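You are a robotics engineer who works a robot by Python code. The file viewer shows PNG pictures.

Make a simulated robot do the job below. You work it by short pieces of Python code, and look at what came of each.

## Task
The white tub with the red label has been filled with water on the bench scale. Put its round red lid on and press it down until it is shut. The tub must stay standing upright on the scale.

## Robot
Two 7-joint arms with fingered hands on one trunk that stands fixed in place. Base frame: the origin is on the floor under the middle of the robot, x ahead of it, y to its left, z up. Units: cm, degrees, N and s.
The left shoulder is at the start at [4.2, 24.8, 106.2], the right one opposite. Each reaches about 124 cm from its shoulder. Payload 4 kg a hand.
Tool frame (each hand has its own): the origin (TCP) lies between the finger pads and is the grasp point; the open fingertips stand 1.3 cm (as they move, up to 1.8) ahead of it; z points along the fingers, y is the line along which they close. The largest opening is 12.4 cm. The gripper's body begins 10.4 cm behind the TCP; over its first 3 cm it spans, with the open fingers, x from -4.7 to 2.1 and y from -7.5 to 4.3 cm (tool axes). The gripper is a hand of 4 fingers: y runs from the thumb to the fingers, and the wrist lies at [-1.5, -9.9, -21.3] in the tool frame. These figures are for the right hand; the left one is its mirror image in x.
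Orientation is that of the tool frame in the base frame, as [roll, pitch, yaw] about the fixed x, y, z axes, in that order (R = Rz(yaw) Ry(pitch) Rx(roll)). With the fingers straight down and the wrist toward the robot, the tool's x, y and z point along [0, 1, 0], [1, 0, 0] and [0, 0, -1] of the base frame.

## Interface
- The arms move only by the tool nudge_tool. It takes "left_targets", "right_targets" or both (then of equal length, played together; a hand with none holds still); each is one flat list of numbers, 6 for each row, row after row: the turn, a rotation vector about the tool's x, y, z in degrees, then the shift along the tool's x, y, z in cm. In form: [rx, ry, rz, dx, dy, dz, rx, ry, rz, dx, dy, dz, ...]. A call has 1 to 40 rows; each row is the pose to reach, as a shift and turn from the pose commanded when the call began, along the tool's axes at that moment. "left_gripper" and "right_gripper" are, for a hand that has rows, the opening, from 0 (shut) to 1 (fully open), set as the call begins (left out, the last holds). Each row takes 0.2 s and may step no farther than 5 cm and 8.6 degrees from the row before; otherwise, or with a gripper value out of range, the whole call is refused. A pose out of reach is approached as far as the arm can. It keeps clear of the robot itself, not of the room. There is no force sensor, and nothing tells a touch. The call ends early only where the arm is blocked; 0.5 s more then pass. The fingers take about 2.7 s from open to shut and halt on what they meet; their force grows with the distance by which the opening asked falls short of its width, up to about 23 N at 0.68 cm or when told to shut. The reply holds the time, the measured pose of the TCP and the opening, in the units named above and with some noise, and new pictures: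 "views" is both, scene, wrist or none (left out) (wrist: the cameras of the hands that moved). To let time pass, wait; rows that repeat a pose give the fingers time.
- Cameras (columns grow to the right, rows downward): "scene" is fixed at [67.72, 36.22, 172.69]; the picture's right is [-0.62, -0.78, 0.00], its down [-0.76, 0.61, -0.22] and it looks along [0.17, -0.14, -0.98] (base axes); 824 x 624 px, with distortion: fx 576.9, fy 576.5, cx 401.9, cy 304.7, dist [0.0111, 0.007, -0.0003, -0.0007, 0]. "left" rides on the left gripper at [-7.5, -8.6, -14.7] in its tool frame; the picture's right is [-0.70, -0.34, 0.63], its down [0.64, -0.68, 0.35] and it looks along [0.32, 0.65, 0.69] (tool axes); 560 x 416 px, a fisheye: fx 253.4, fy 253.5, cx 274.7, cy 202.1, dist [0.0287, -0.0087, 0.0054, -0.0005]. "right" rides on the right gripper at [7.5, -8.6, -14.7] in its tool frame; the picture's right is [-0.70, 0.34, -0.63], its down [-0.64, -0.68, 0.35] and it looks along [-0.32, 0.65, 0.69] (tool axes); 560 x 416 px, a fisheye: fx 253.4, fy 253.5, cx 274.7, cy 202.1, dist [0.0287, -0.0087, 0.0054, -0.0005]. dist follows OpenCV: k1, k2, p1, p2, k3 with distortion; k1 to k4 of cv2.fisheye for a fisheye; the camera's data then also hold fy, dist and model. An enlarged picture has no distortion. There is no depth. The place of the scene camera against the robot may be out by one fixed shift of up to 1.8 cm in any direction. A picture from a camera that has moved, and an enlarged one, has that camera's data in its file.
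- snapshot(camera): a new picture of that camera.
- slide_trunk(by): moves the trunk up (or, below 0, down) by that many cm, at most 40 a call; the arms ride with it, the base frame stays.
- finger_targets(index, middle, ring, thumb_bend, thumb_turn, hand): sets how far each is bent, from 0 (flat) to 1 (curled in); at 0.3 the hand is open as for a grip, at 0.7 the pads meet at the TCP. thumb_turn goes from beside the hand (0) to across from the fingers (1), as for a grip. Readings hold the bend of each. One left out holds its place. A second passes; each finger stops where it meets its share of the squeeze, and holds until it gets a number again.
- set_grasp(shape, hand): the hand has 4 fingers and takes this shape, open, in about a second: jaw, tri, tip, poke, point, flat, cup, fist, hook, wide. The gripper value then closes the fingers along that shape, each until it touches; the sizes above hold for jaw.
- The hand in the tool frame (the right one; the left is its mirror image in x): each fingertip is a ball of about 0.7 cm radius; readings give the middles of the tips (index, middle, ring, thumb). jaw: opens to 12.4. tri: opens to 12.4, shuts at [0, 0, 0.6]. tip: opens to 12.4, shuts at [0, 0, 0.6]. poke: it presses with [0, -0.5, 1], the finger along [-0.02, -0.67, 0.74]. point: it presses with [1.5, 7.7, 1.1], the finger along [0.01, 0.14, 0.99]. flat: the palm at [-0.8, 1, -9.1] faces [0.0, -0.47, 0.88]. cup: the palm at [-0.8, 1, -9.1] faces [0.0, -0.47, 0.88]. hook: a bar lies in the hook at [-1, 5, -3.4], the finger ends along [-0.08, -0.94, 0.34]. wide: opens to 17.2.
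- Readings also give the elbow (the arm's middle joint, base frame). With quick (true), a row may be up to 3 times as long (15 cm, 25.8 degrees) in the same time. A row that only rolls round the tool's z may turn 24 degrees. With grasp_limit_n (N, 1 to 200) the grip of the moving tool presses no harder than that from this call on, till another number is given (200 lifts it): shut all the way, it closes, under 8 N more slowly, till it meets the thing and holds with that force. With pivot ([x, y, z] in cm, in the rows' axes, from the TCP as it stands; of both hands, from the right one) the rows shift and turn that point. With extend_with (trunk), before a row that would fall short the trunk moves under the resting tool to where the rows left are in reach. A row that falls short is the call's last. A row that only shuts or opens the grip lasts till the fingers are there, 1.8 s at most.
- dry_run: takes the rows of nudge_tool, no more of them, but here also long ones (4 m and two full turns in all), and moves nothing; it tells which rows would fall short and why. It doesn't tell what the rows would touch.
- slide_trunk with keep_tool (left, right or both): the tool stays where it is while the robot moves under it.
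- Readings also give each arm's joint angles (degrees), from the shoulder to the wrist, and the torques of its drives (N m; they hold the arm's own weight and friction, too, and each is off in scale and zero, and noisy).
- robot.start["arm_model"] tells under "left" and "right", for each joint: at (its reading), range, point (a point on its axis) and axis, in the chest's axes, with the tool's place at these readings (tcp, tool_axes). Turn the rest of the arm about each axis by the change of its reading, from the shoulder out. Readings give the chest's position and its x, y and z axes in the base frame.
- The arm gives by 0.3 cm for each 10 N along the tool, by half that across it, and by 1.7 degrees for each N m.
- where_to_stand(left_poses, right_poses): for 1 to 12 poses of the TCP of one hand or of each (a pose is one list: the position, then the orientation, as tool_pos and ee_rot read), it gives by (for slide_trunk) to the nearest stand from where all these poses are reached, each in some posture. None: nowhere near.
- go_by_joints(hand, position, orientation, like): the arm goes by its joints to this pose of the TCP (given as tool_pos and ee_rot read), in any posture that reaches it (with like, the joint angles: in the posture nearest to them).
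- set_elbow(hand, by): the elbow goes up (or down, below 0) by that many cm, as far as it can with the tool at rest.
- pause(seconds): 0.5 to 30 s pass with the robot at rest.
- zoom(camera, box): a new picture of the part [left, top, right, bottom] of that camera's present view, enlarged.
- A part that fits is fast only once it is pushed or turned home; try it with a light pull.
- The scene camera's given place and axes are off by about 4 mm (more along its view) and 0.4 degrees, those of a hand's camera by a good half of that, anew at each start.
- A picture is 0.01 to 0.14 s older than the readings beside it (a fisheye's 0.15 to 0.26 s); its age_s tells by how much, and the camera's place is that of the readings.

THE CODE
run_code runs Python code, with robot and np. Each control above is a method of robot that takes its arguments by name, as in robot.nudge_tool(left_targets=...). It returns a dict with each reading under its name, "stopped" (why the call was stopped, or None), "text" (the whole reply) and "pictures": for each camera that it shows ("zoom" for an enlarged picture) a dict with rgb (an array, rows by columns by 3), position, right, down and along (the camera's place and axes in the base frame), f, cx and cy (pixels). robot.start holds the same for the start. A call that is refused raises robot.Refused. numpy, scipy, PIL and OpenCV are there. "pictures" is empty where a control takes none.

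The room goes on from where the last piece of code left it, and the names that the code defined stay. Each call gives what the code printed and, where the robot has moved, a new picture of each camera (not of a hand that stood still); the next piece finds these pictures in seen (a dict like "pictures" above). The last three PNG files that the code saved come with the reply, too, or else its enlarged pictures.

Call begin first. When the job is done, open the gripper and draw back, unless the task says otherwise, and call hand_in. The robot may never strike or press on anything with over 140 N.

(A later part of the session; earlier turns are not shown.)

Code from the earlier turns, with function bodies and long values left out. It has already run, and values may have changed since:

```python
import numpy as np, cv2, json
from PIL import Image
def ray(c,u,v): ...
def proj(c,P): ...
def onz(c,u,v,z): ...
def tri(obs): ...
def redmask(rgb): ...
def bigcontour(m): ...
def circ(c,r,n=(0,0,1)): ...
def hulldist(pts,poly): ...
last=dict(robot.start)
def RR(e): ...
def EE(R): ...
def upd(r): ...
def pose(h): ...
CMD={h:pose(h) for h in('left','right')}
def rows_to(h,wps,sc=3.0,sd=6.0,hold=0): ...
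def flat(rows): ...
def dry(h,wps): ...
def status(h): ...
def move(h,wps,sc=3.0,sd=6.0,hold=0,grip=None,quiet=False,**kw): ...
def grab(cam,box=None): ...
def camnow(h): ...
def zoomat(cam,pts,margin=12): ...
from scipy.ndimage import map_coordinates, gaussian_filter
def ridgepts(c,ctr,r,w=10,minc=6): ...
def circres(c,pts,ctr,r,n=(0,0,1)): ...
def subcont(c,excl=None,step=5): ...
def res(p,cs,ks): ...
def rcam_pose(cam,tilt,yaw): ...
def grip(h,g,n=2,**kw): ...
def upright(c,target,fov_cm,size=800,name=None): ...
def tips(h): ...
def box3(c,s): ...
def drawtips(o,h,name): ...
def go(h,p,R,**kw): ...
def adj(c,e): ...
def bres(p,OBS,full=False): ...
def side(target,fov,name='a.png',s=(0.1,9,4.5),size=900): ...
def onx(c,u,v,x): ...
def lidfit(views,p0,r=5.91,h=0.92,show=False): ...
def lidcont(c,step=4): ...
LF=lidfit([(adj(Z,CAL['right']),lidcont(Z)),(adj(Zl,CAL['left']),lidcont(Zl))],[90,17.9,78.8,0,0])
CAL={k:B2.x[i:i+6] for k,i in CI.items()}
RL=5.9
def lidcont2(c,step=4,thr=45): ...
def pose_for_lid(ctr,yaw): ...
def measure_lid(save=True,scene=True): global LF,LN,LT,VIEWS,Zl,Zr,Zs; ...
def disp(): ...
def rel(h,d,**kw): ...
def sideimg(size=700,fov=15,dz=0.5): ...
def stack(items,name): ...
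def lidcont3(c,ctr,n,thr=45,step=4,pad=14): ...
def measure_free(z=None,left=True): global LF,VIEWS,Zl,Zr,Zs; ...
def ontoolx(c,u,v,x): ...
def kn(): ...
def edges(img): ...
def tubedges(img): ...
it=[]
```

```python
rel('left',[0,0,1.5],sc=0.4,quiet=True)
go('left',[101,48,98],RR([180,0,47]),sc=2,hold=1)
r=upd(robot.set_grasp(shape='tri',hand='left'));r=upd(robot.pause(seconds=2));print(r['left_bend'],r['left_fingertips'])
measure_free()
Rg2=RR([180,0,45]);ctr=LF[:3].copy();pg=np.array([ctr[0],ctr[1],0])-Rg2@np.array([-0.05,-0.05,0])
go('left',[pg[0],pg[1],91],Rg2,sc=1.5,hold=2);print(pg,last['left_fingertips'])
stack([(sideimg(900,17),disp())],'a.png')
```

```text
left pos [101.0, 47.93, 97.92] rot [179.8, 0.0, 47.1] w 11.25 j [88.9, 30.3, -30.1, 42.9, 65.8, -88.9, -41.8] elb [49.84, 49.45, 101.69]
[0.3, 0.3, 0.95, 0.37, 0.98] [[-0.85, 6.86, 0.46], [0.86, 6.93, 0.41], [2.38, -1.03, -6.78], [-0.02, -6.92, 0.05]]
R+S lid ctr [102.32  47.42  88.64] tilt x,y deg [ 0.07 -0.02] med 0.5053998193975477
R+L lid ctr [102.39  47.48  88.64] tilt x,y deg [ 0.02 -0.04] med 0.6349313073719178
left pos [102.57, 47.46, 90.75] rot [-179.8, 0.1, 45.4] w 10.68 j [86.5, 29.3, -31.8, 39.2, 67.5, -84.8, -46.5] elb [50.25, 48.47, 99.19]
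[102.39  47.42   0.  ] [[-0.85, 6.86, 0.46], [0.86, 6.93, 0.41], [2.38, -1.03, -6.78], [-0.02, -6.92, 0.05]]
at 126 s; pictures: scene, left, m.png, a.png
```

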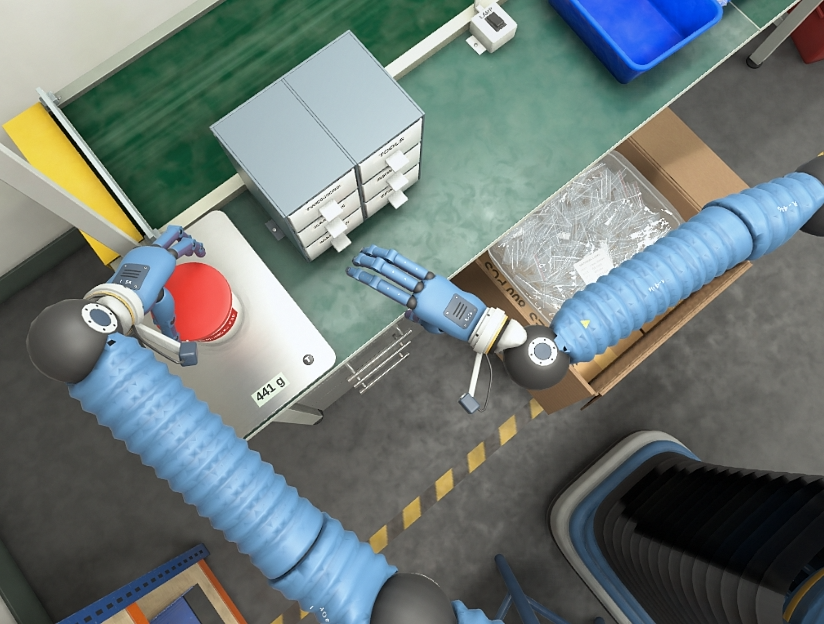

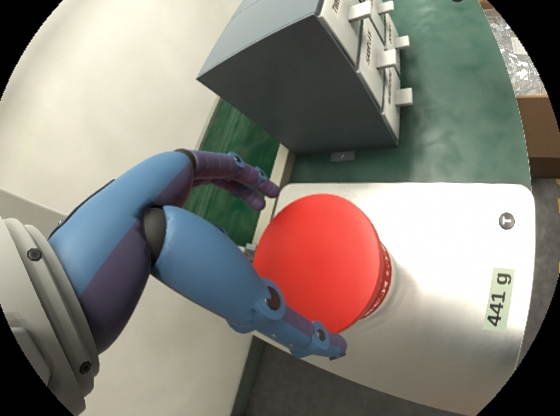

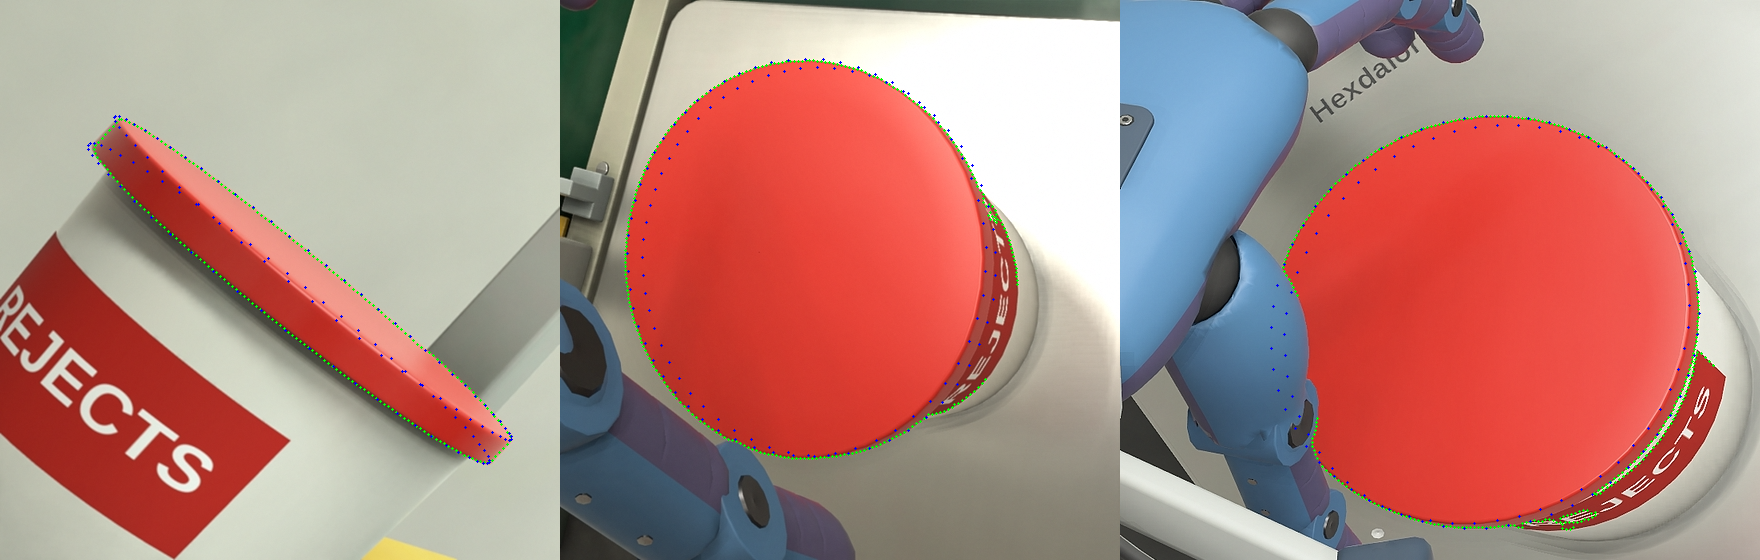

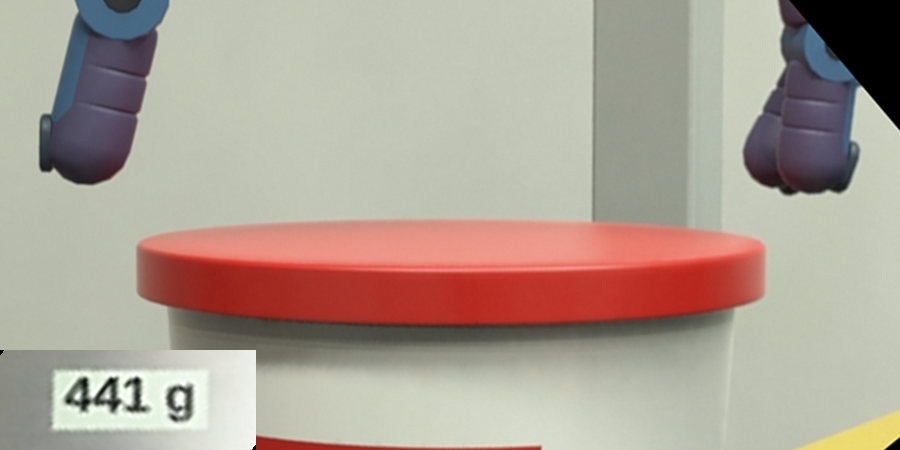

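```python
it=[]
rel('left',[-0.17,0.08,-1.0],sc=0.4,hold=1,quiet=True)
p,R=pose('left');rel('left',[0,0,88.9-p[2]],sc=0.3,hold=3);it.append((sideimg(900,17),disp()))
stack(it,'a.png')
```

```text
left pos [102.28, 47.65, 88.83] rot [-179.8, 0.1, 45.4] w 10.68 j [84.8, 29.6, -31.4, 40.2, 67.5, -83.9, -46.7] elb [50.05, 48.86, 97.98]
at 131 s; pictures: scene, left, a.png
```

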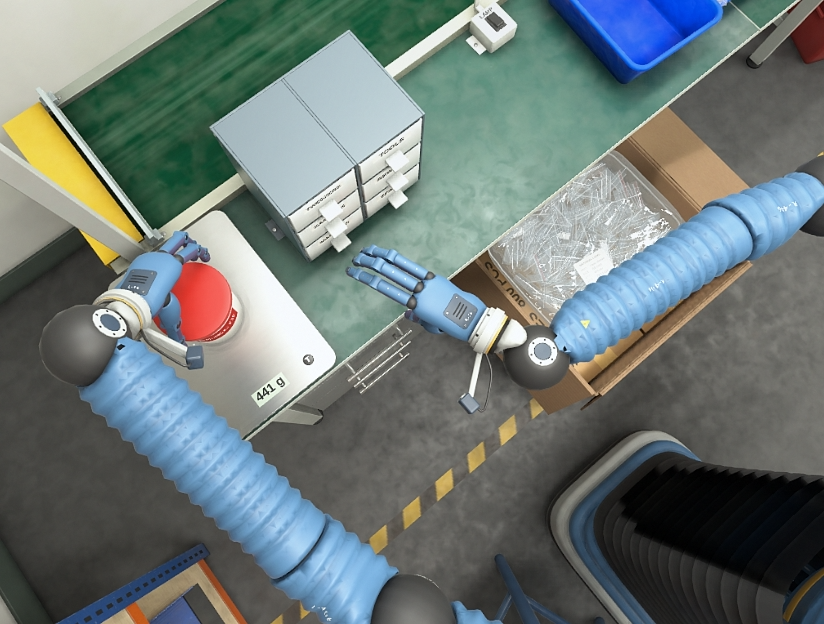

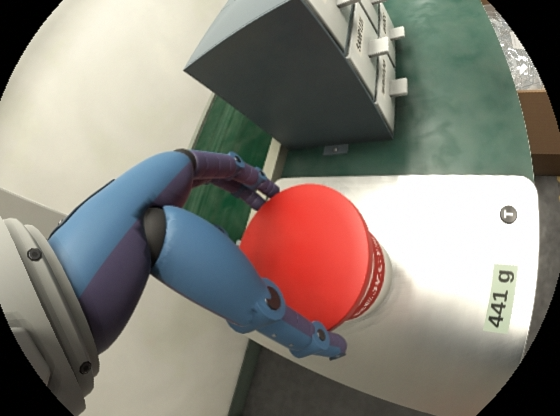

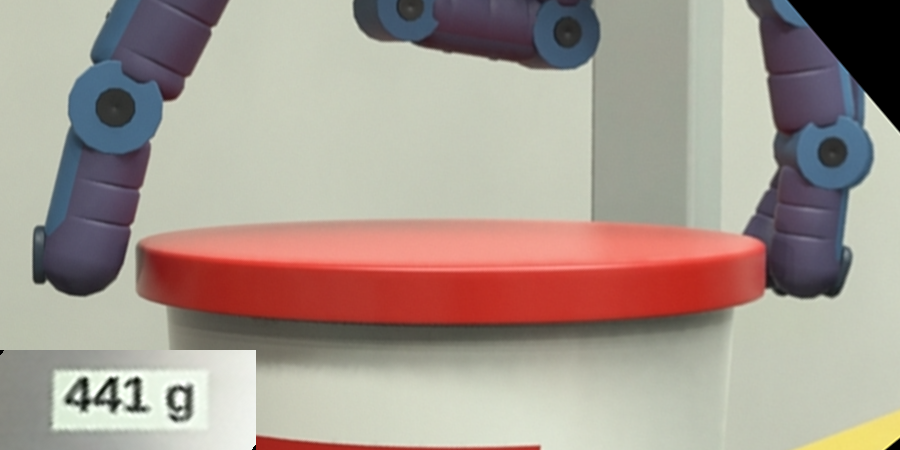

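```python
it=[]
grip('left',0.0,10,grasp_limit_n=4);r=upd(robot.pause(seconds=1.5));it.append((sideimg(900,17),disp()))
rel('left',[0,0,0.1],sc=0.05,hold=3);it.append((sideimg(900,17),disp()))
stack(it,'a.png')
```

```text
0.0 None 11.29 [0.3, 0.3, 1.0, 0.05, 0.98] [[-0.88, 7.03, 0.46], [0.86, 6.93, 0.41], [2.47, -0.94, -7.57], [-0.11, -5.63, 0.47]]
left pos [102.38, 47.57, 88.94] rot [-179.6, 0.1, 45.3] w 11.4 j [85.0, 29.5, -31.6, 40.0, 67.3, -84.1, -46.6] elb [49.83, 48.53, 97.74]
at 139 s; pictures: scene, left, a.png
```

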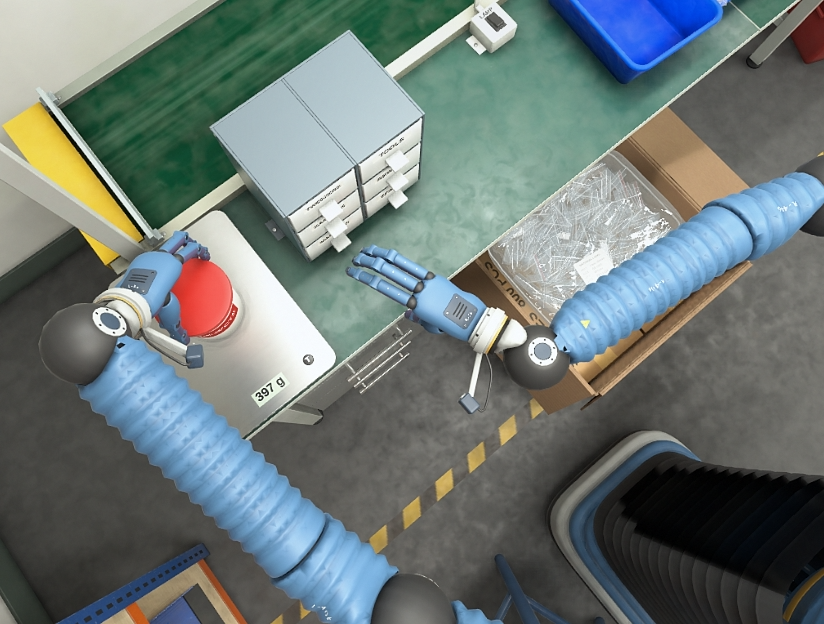

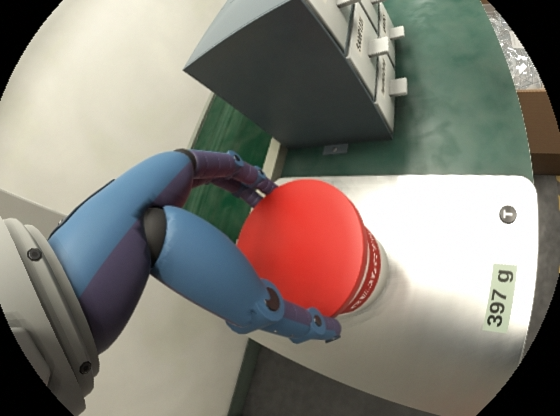

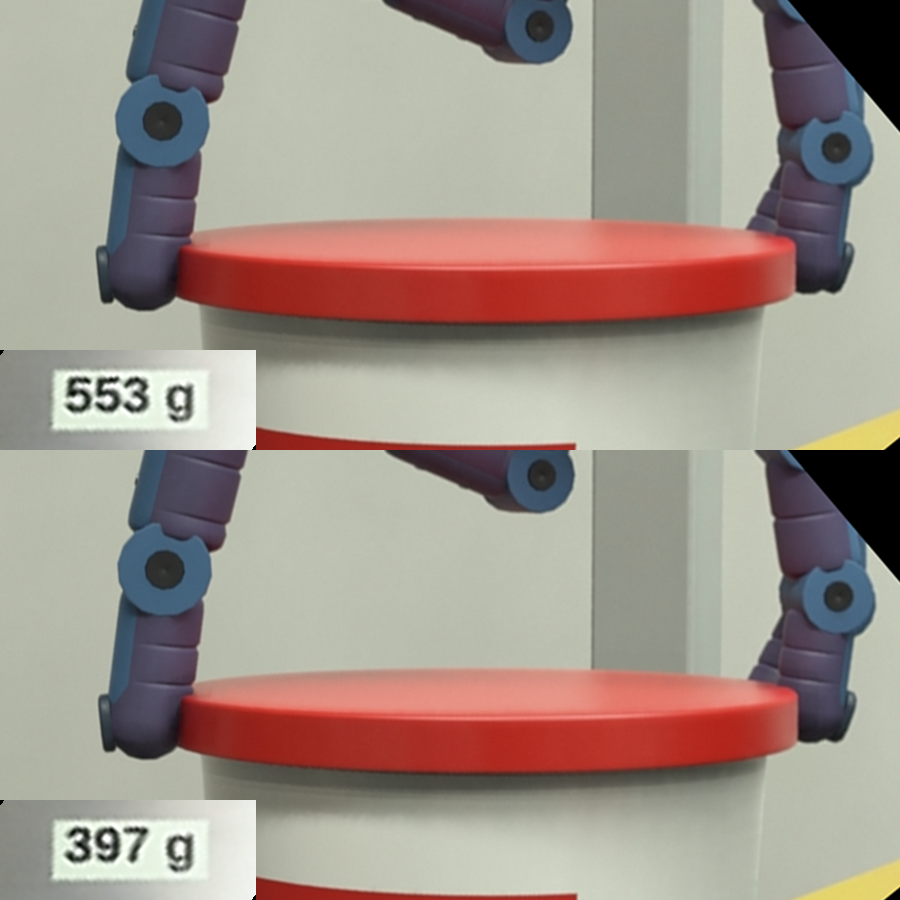

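```python
it=[]
rel('left',[0,0,0.1],sc=0.05,hold=3);it.append((sideimg(900,17),disp()))
rel('left',[0,0,-0.13],sc=0.05,hold=3);it.append((sideimg(900,17),disp()))
print(last['left_fingertips'])
stack(it,'a.png')
```

```text
left pos [102.38, 47.61, 88.91] rot [-179.8, 0.1, 45.3] w 11.41 j [85.0, 29.5, -31.5, 40.1, 67.3, -84.2, -46.6] elb [49.82, 48.9, 98.03]
left pos [102.36, 47.63, 88.89] rot [-179.8, 0.1, 45.3] w 11.41 j [84.9, 29.5, -31.5, 40.1, 67.4, -84.1, -46.6] elb [49.71, 48.88, 97.71]
[[-0.88, 7.03, 0.46], [0.88, 7.07, 0.51], [2.44, -0.87, -7.56], [0.03, -5.64, 0.5]]
at 141 s; pictures: scene, a.png
```

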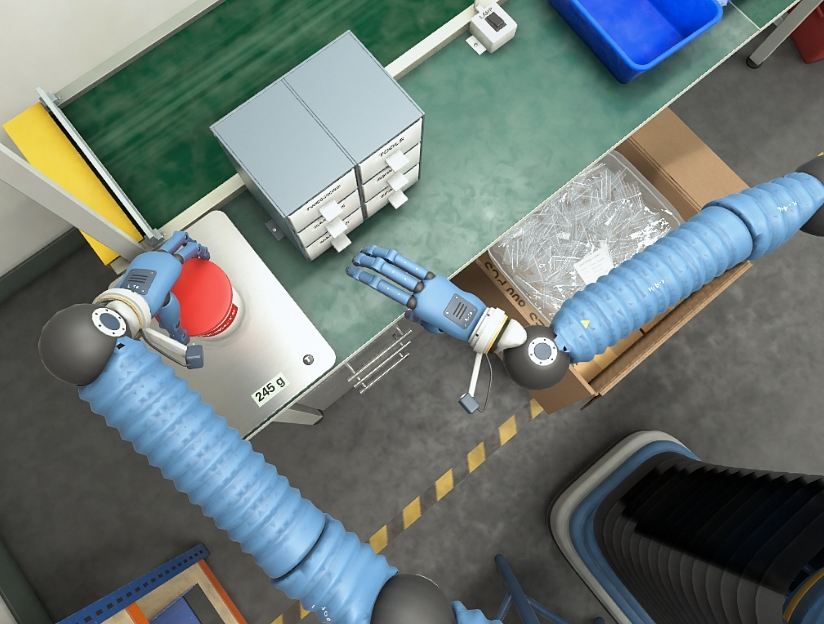

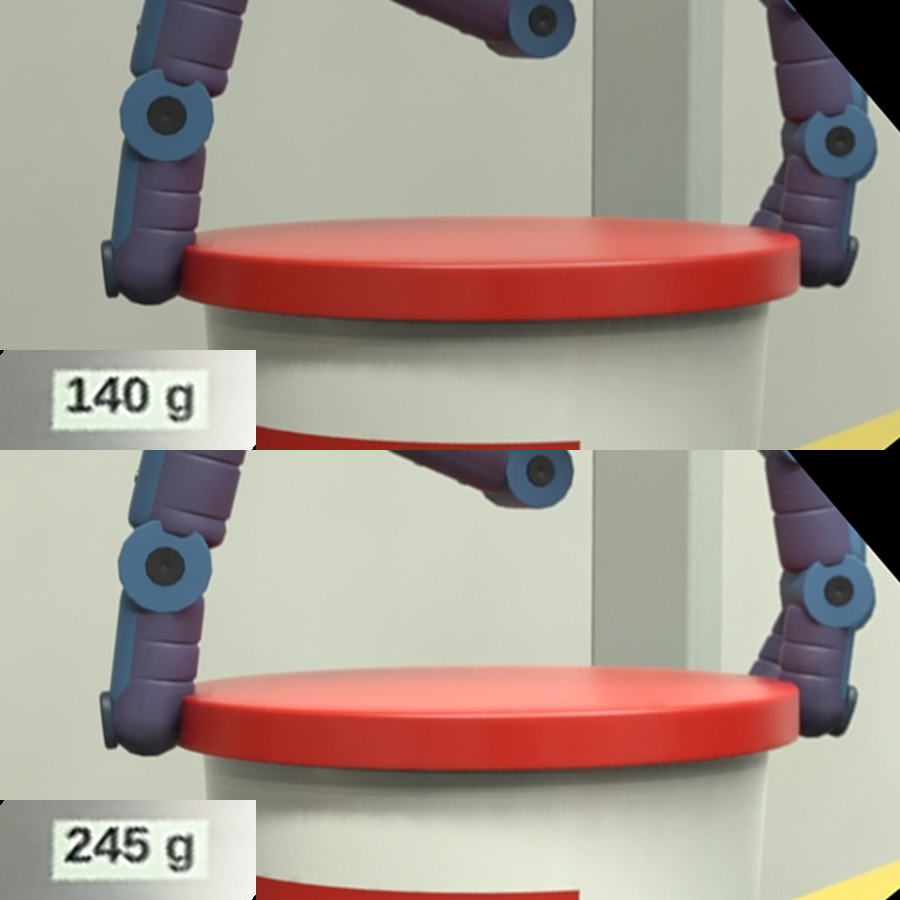

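```python
it=[]
rel('left',[0,0,-0.1],sc=0.05,hold=3);it.append((sideimg(900,17),disp()))
p,R=CMD['left']
move('left',[(p,R),(p+R@np.array([0,0.6,0]),R)],sc=0.15,hold=5,grip=1.0,grasp_limit_n=200);print(last['left_fingertips']);it.append((sideimg(900,17),disp()))
stack(it,'a.png')
```

```text
left pos [102.37, 47.53, 88.94] rot [-179.5, 0.0, 45.2] w 11.41 j [85.0, 29.4, -31.5, 39.9, 67.3, -84.1, -46.6] elb [49.67, 48.94, 97.81]
left pos [102.7, 46.97, 88.87] rot [-179.8, 0.0, 45.2] w 11.55 j [85.4, 28.9, -31.5, 39.0, 67.2, -83.7, -47.0] elb [50.11, 48.15, 98.18]
[[-0.92, 7.16, 0.4], [0.92, 7.07, 0.43], [2.44, -0.87, -7.56], [-0.1, -5.62, 0.55]]
at 150 s; pictures: scene, left, a.png
```

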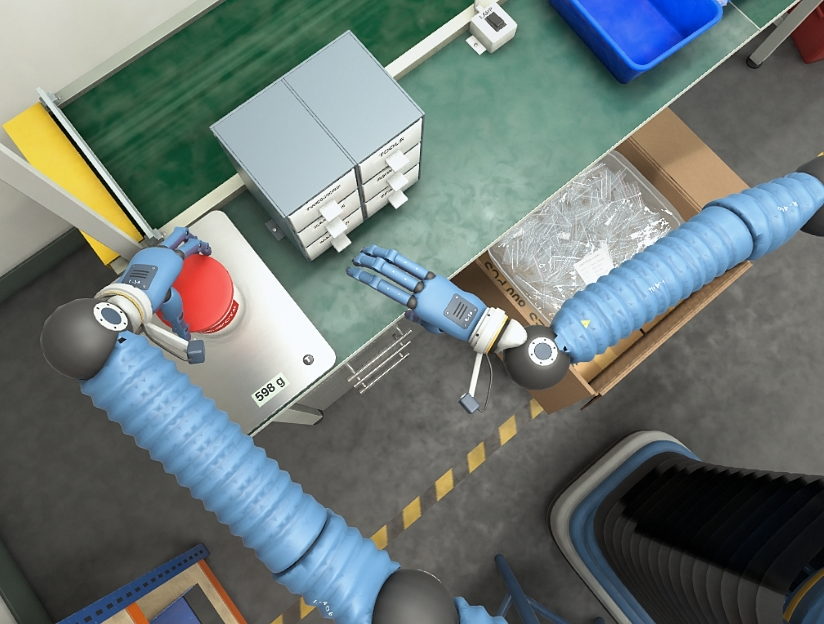

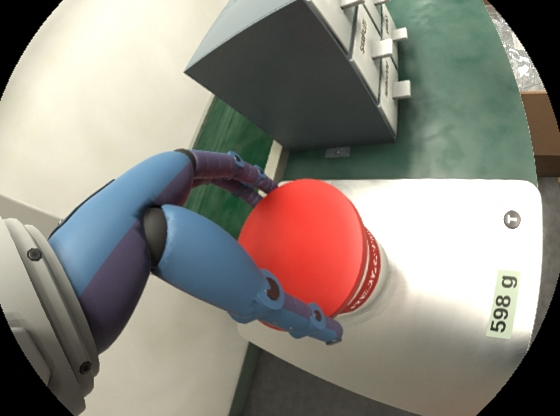

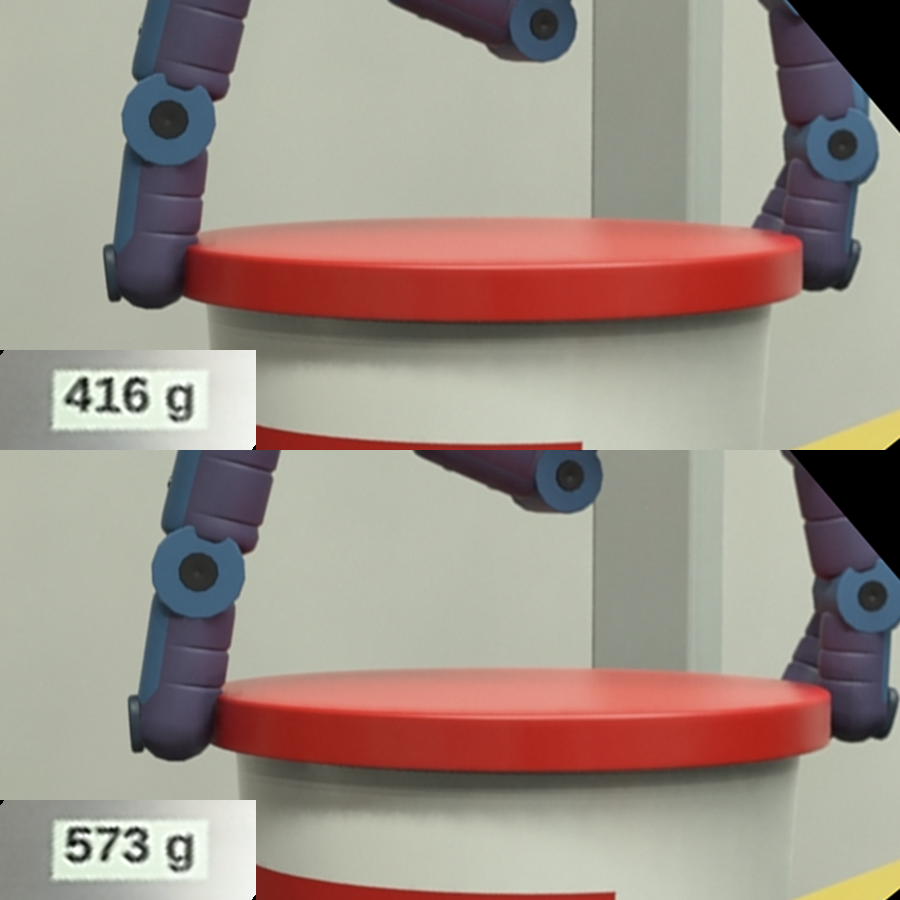

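```python
print(last['text'])
r=upd(robot.finger_targets(index=0.23,middle=0.23,hand='left'));print(r['left_bend'],r['left_fingertips'],r['stopped'])
it=[(sideimg(900,19),disp())]
r=upd(robot.pause(seconds=1));print(r['left_bend'],r['left_fingertips'])
it.append((sideimg(900,19),disp()))
stack(it,'a.png')
```

```text
t: 149.7
left_tool_pos: [102.7, 46.97, 88.87]
left_ee_rot: [-179.8, 0.0, 45.2]
left_gripper_width: 11.55
left_shape: tri
left_bend: [0.28, 0.29, 1.0, 0.17, 0.98]
left_fingertips: [[-0.92, 7.16, 0.4], [0.92, 7.07, 0.43], [2.44, -0.87, -7.56], [-0.1, -5.62, 0.55]]
left_joint angles: [85.4, 28.9, -31.5, 39.0, 67.2, -83.7, -47.0]
left_joint torques: [51.61, 3.95, 7.13, 11.51, 0.8, 0.42, 0.12]
left_elbow: [50.11, 48.15, 98.18]
right_tool_pos: [85.33, 24.81, 89.13]
right_ee_rot: [129.7, -0.1, 110.2]
right_gripper_width: 12.38
right_shape: jaw
right_bend: [0.3, 0.3, 0.3, 0.3, 0.98]
right_fingertips: [[0.78, 6.84, 0.44], [-0.91, 6.96, 0.55], [-2.57, 7.02, -0.01], [0.01, -6.87, 0.09]]
right_joint angles: [87.2, 12.1, -87.7, 95.8, -8.3, -63.3, 87.9]
right_joint torques: [31.95, -2.42, 19.93, 1.61, -1.23, -0.34, 0.01]
right_elbow: [54.8, -31.83, 95.96]
left joints allow a turn about the tool's z of: [10.0, -150.0]
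trunk travel left (down, up): [-22.5, 25.3]
chest position: [0.95, 0.23, 106.49]
chest axes: [[0.987, -0.0005, -0.1608], [0.0, 1.0, -0.0029], [0.1608, 0.0029, 0.987]]
[0.23, 0.23, 1.0, 0.35, 0.98] [[-0.83, 8.25, 0.07], [0.88, 8.43, 0.43], [2.44, -0.87, -7.56], [0.0, -5.91, 0.5]] None
[0.23, 0.23, 1.0, 0.35, 0.98] [[-0.83, 8.25, 0.07], [0.93, 8.28, 0.36], [2.44, -0.87, -7.56], [0.0, -5.91, 0.5]]
at 154 s; pictures: scene, left, a.png
```

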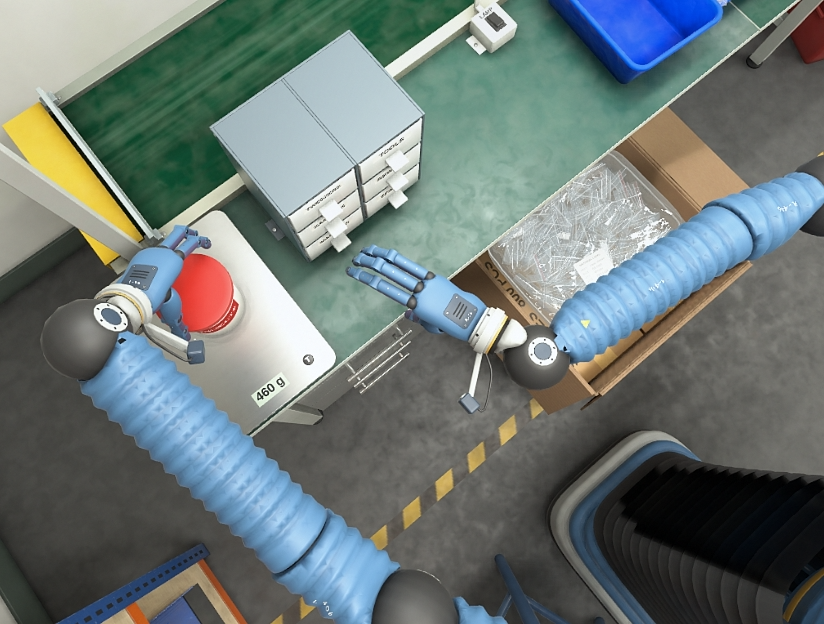

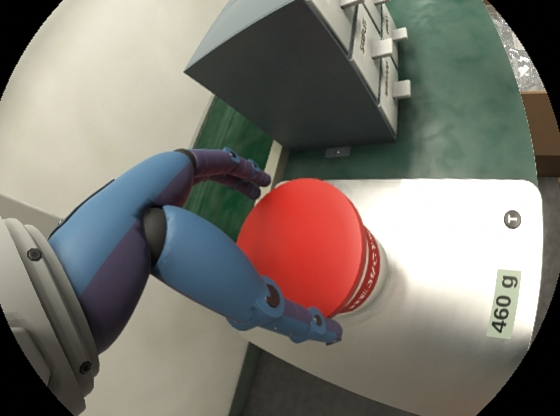

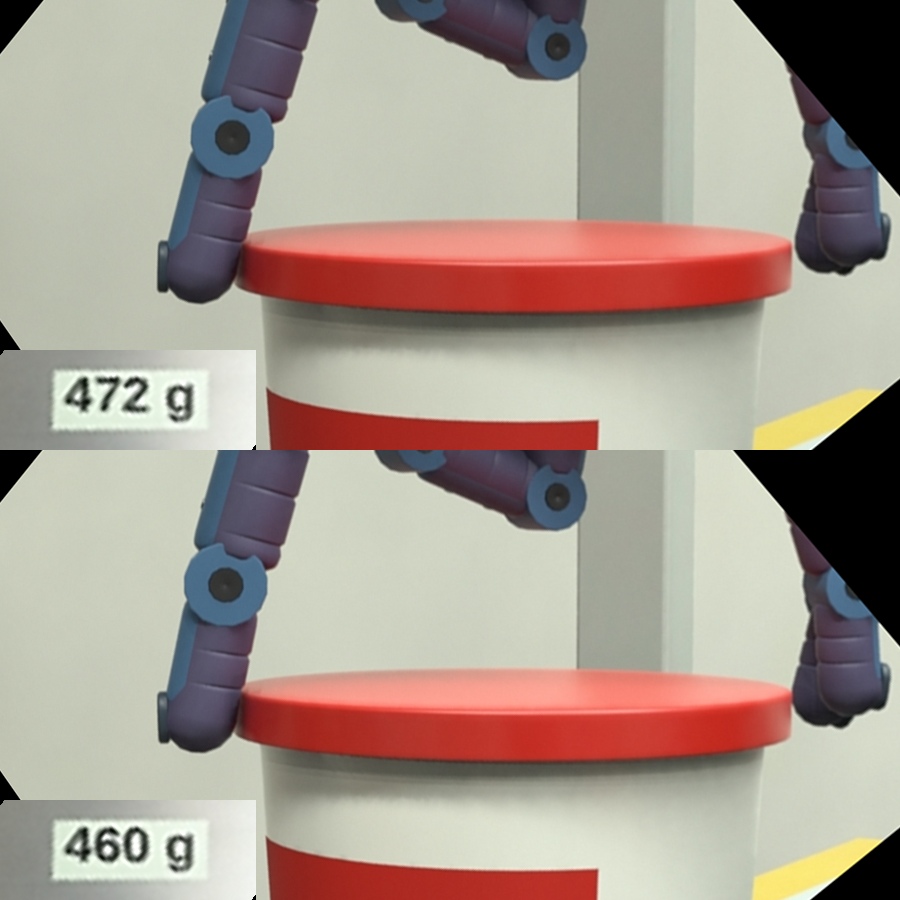

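```python
p,R=pose('left')
go('left',p+R@np.array([0,-0.5,0]),R,sc=0.15,hold=3);print(last['left_fingertips'])
stack([(sideimg(900,19),disp())],'a.png')
```

```text
left pos [102.48, 47.44, 88.91] rot [-179.9, 0.0, 45.2] w 12.55 j [84.8, 29.4, -31.3, 40.1, 67.3, -84.0, -46.6] elb [49.93, 48.57, 98.03]
[[-0.83, 8.25, 0.07], [1.05, 8.4, 0.45], [2.44, -0.87, -7.56], [0.01, -5.78, 0.49]]
at 156 s; pictures: scene, left, a.png
```

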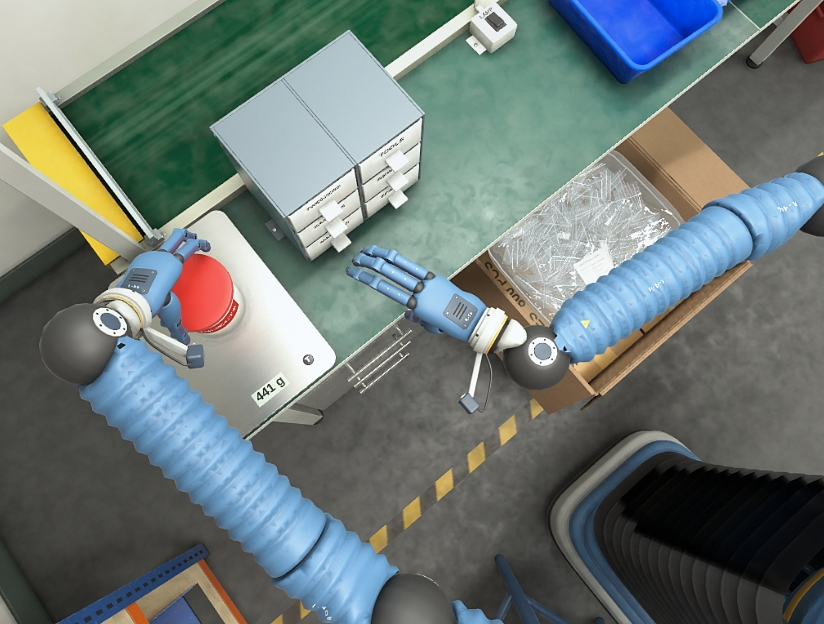

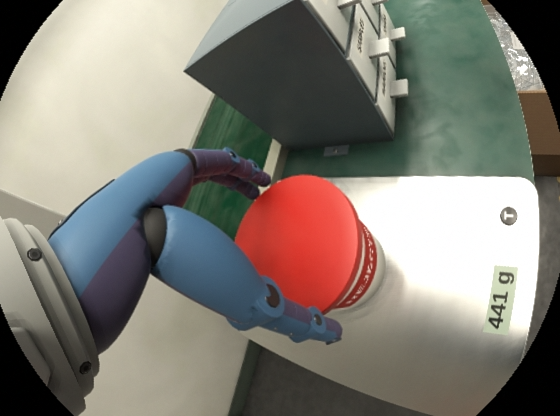

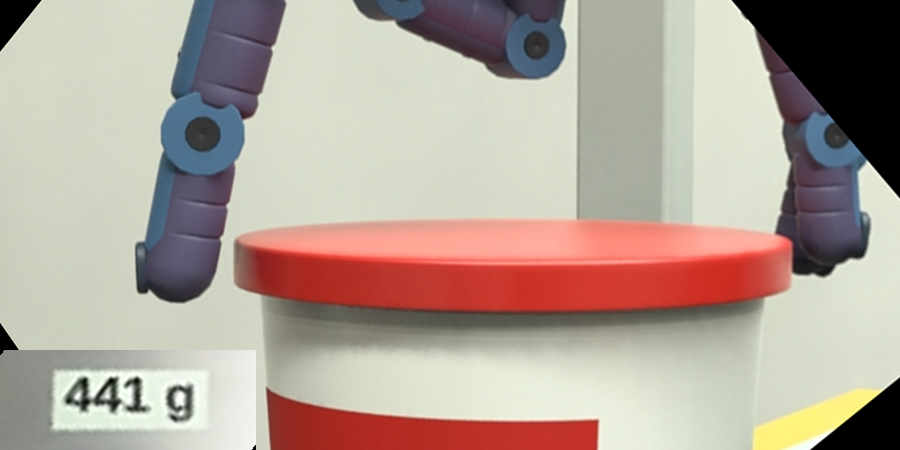

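```python
p,R=CMD['left']
move('left',[(p+[0,0,2],R)],sc=0.5,hold=1,quiet=True)
move('left',[(p+[-1,0,10],R)],sc=2,hold=1,quiet=True)
r=upd(robot.set_grasp(shape='jaw',hand='left'))
go('left',[72,56,106],RR([180,0,80]),sc=3,hold=1,grip=1.0)
Z=zoomat('right',box3([103.2,46.6,84],(5,6,7)),4);o=upright(adj(Z,CAL['right']),[103.2,46.6,84],20,800,'a.png')
Zs=grab('scene',[100,200,350,450]);Image.fromarray(Zs['rgb']).save('b.png')
cs=adj(grab('scene',[130,230,280,360]),CAL['scene']);c0=np.array([103.2,46.5,88.6]);n0=np.array([0,0,1.])
cr=adj(zoomat('right',circ(c0,6.2),10),CAL['right'])
lidfit([(cs,lidcont3(cs,c0,n0,95,pad=25)),(cr,lidcont3(cr,c0,n0,30,pad=25))],[*c0,0,0],r=RL,h=.91)
go('right',[66,4,99],RR([165,0,92]),sc=3,hold=2)
print(last['left_gripper_width'],last['right_gripper_width'])
```

```text
left pos [71.85, 55.96, 105.8] rot [-179.9, -0.2, 79.8] w 11.57 j [66.3, 60.3, -17.3, 99.5, 69.1, -98.1, 9.5] elb [28.41, 69.36, 94.94]
lid ctr [103.31  46.5   88.64] tilt x,y deg [ 0.09 -0.09] med 0.47534249296732956
right pos [65.89, 3.79, 99.12] rot [164.9, 0.0, 91.7] w 12.38 j [95.3, 26.3, -72.3, 122.9, 42.2, -103.2, 80.9] elb [52.41, -44.58, 104.39]
11.57 12.38
at 167 s; pictures: scene, right, left, a.png, b.png
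```

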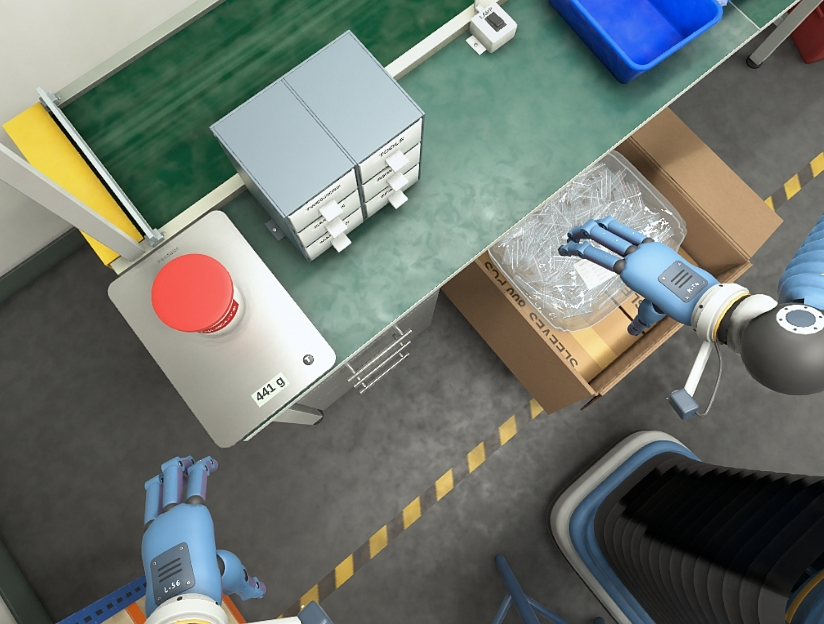

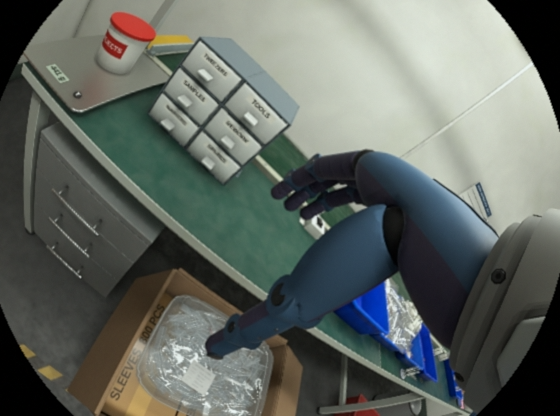

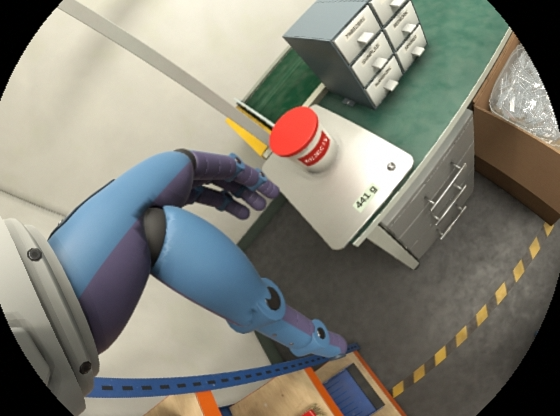

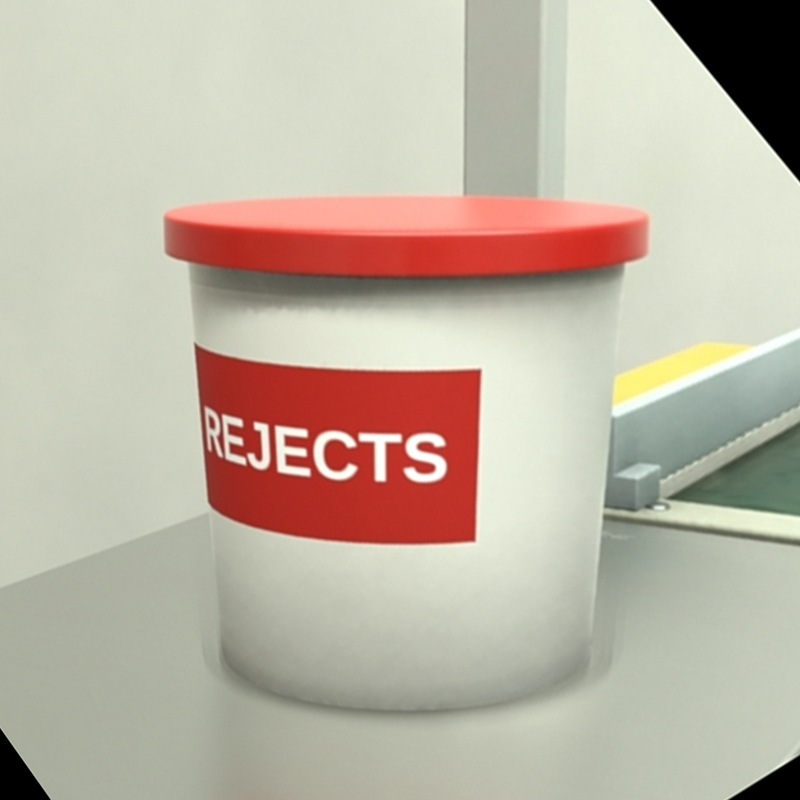

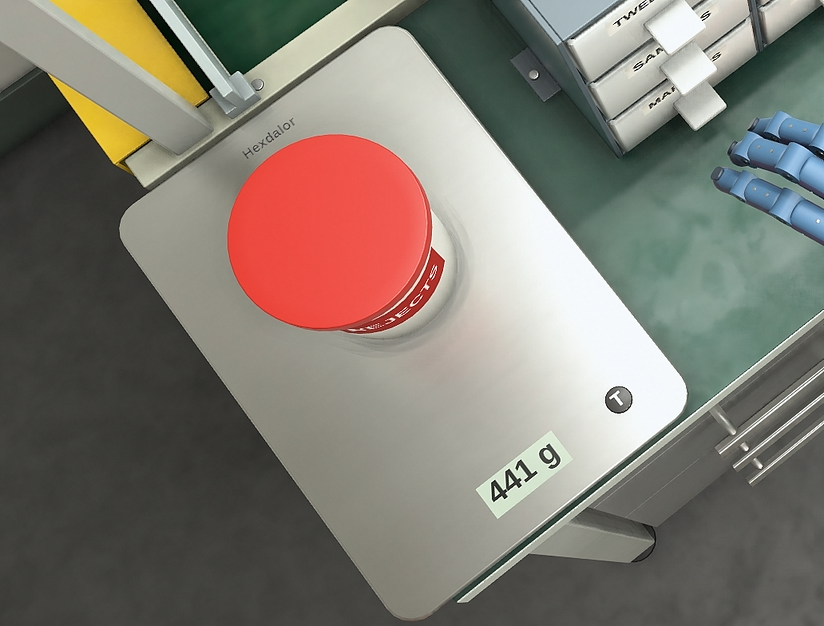

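Request:
hand_in()

```text
Handed in.
```

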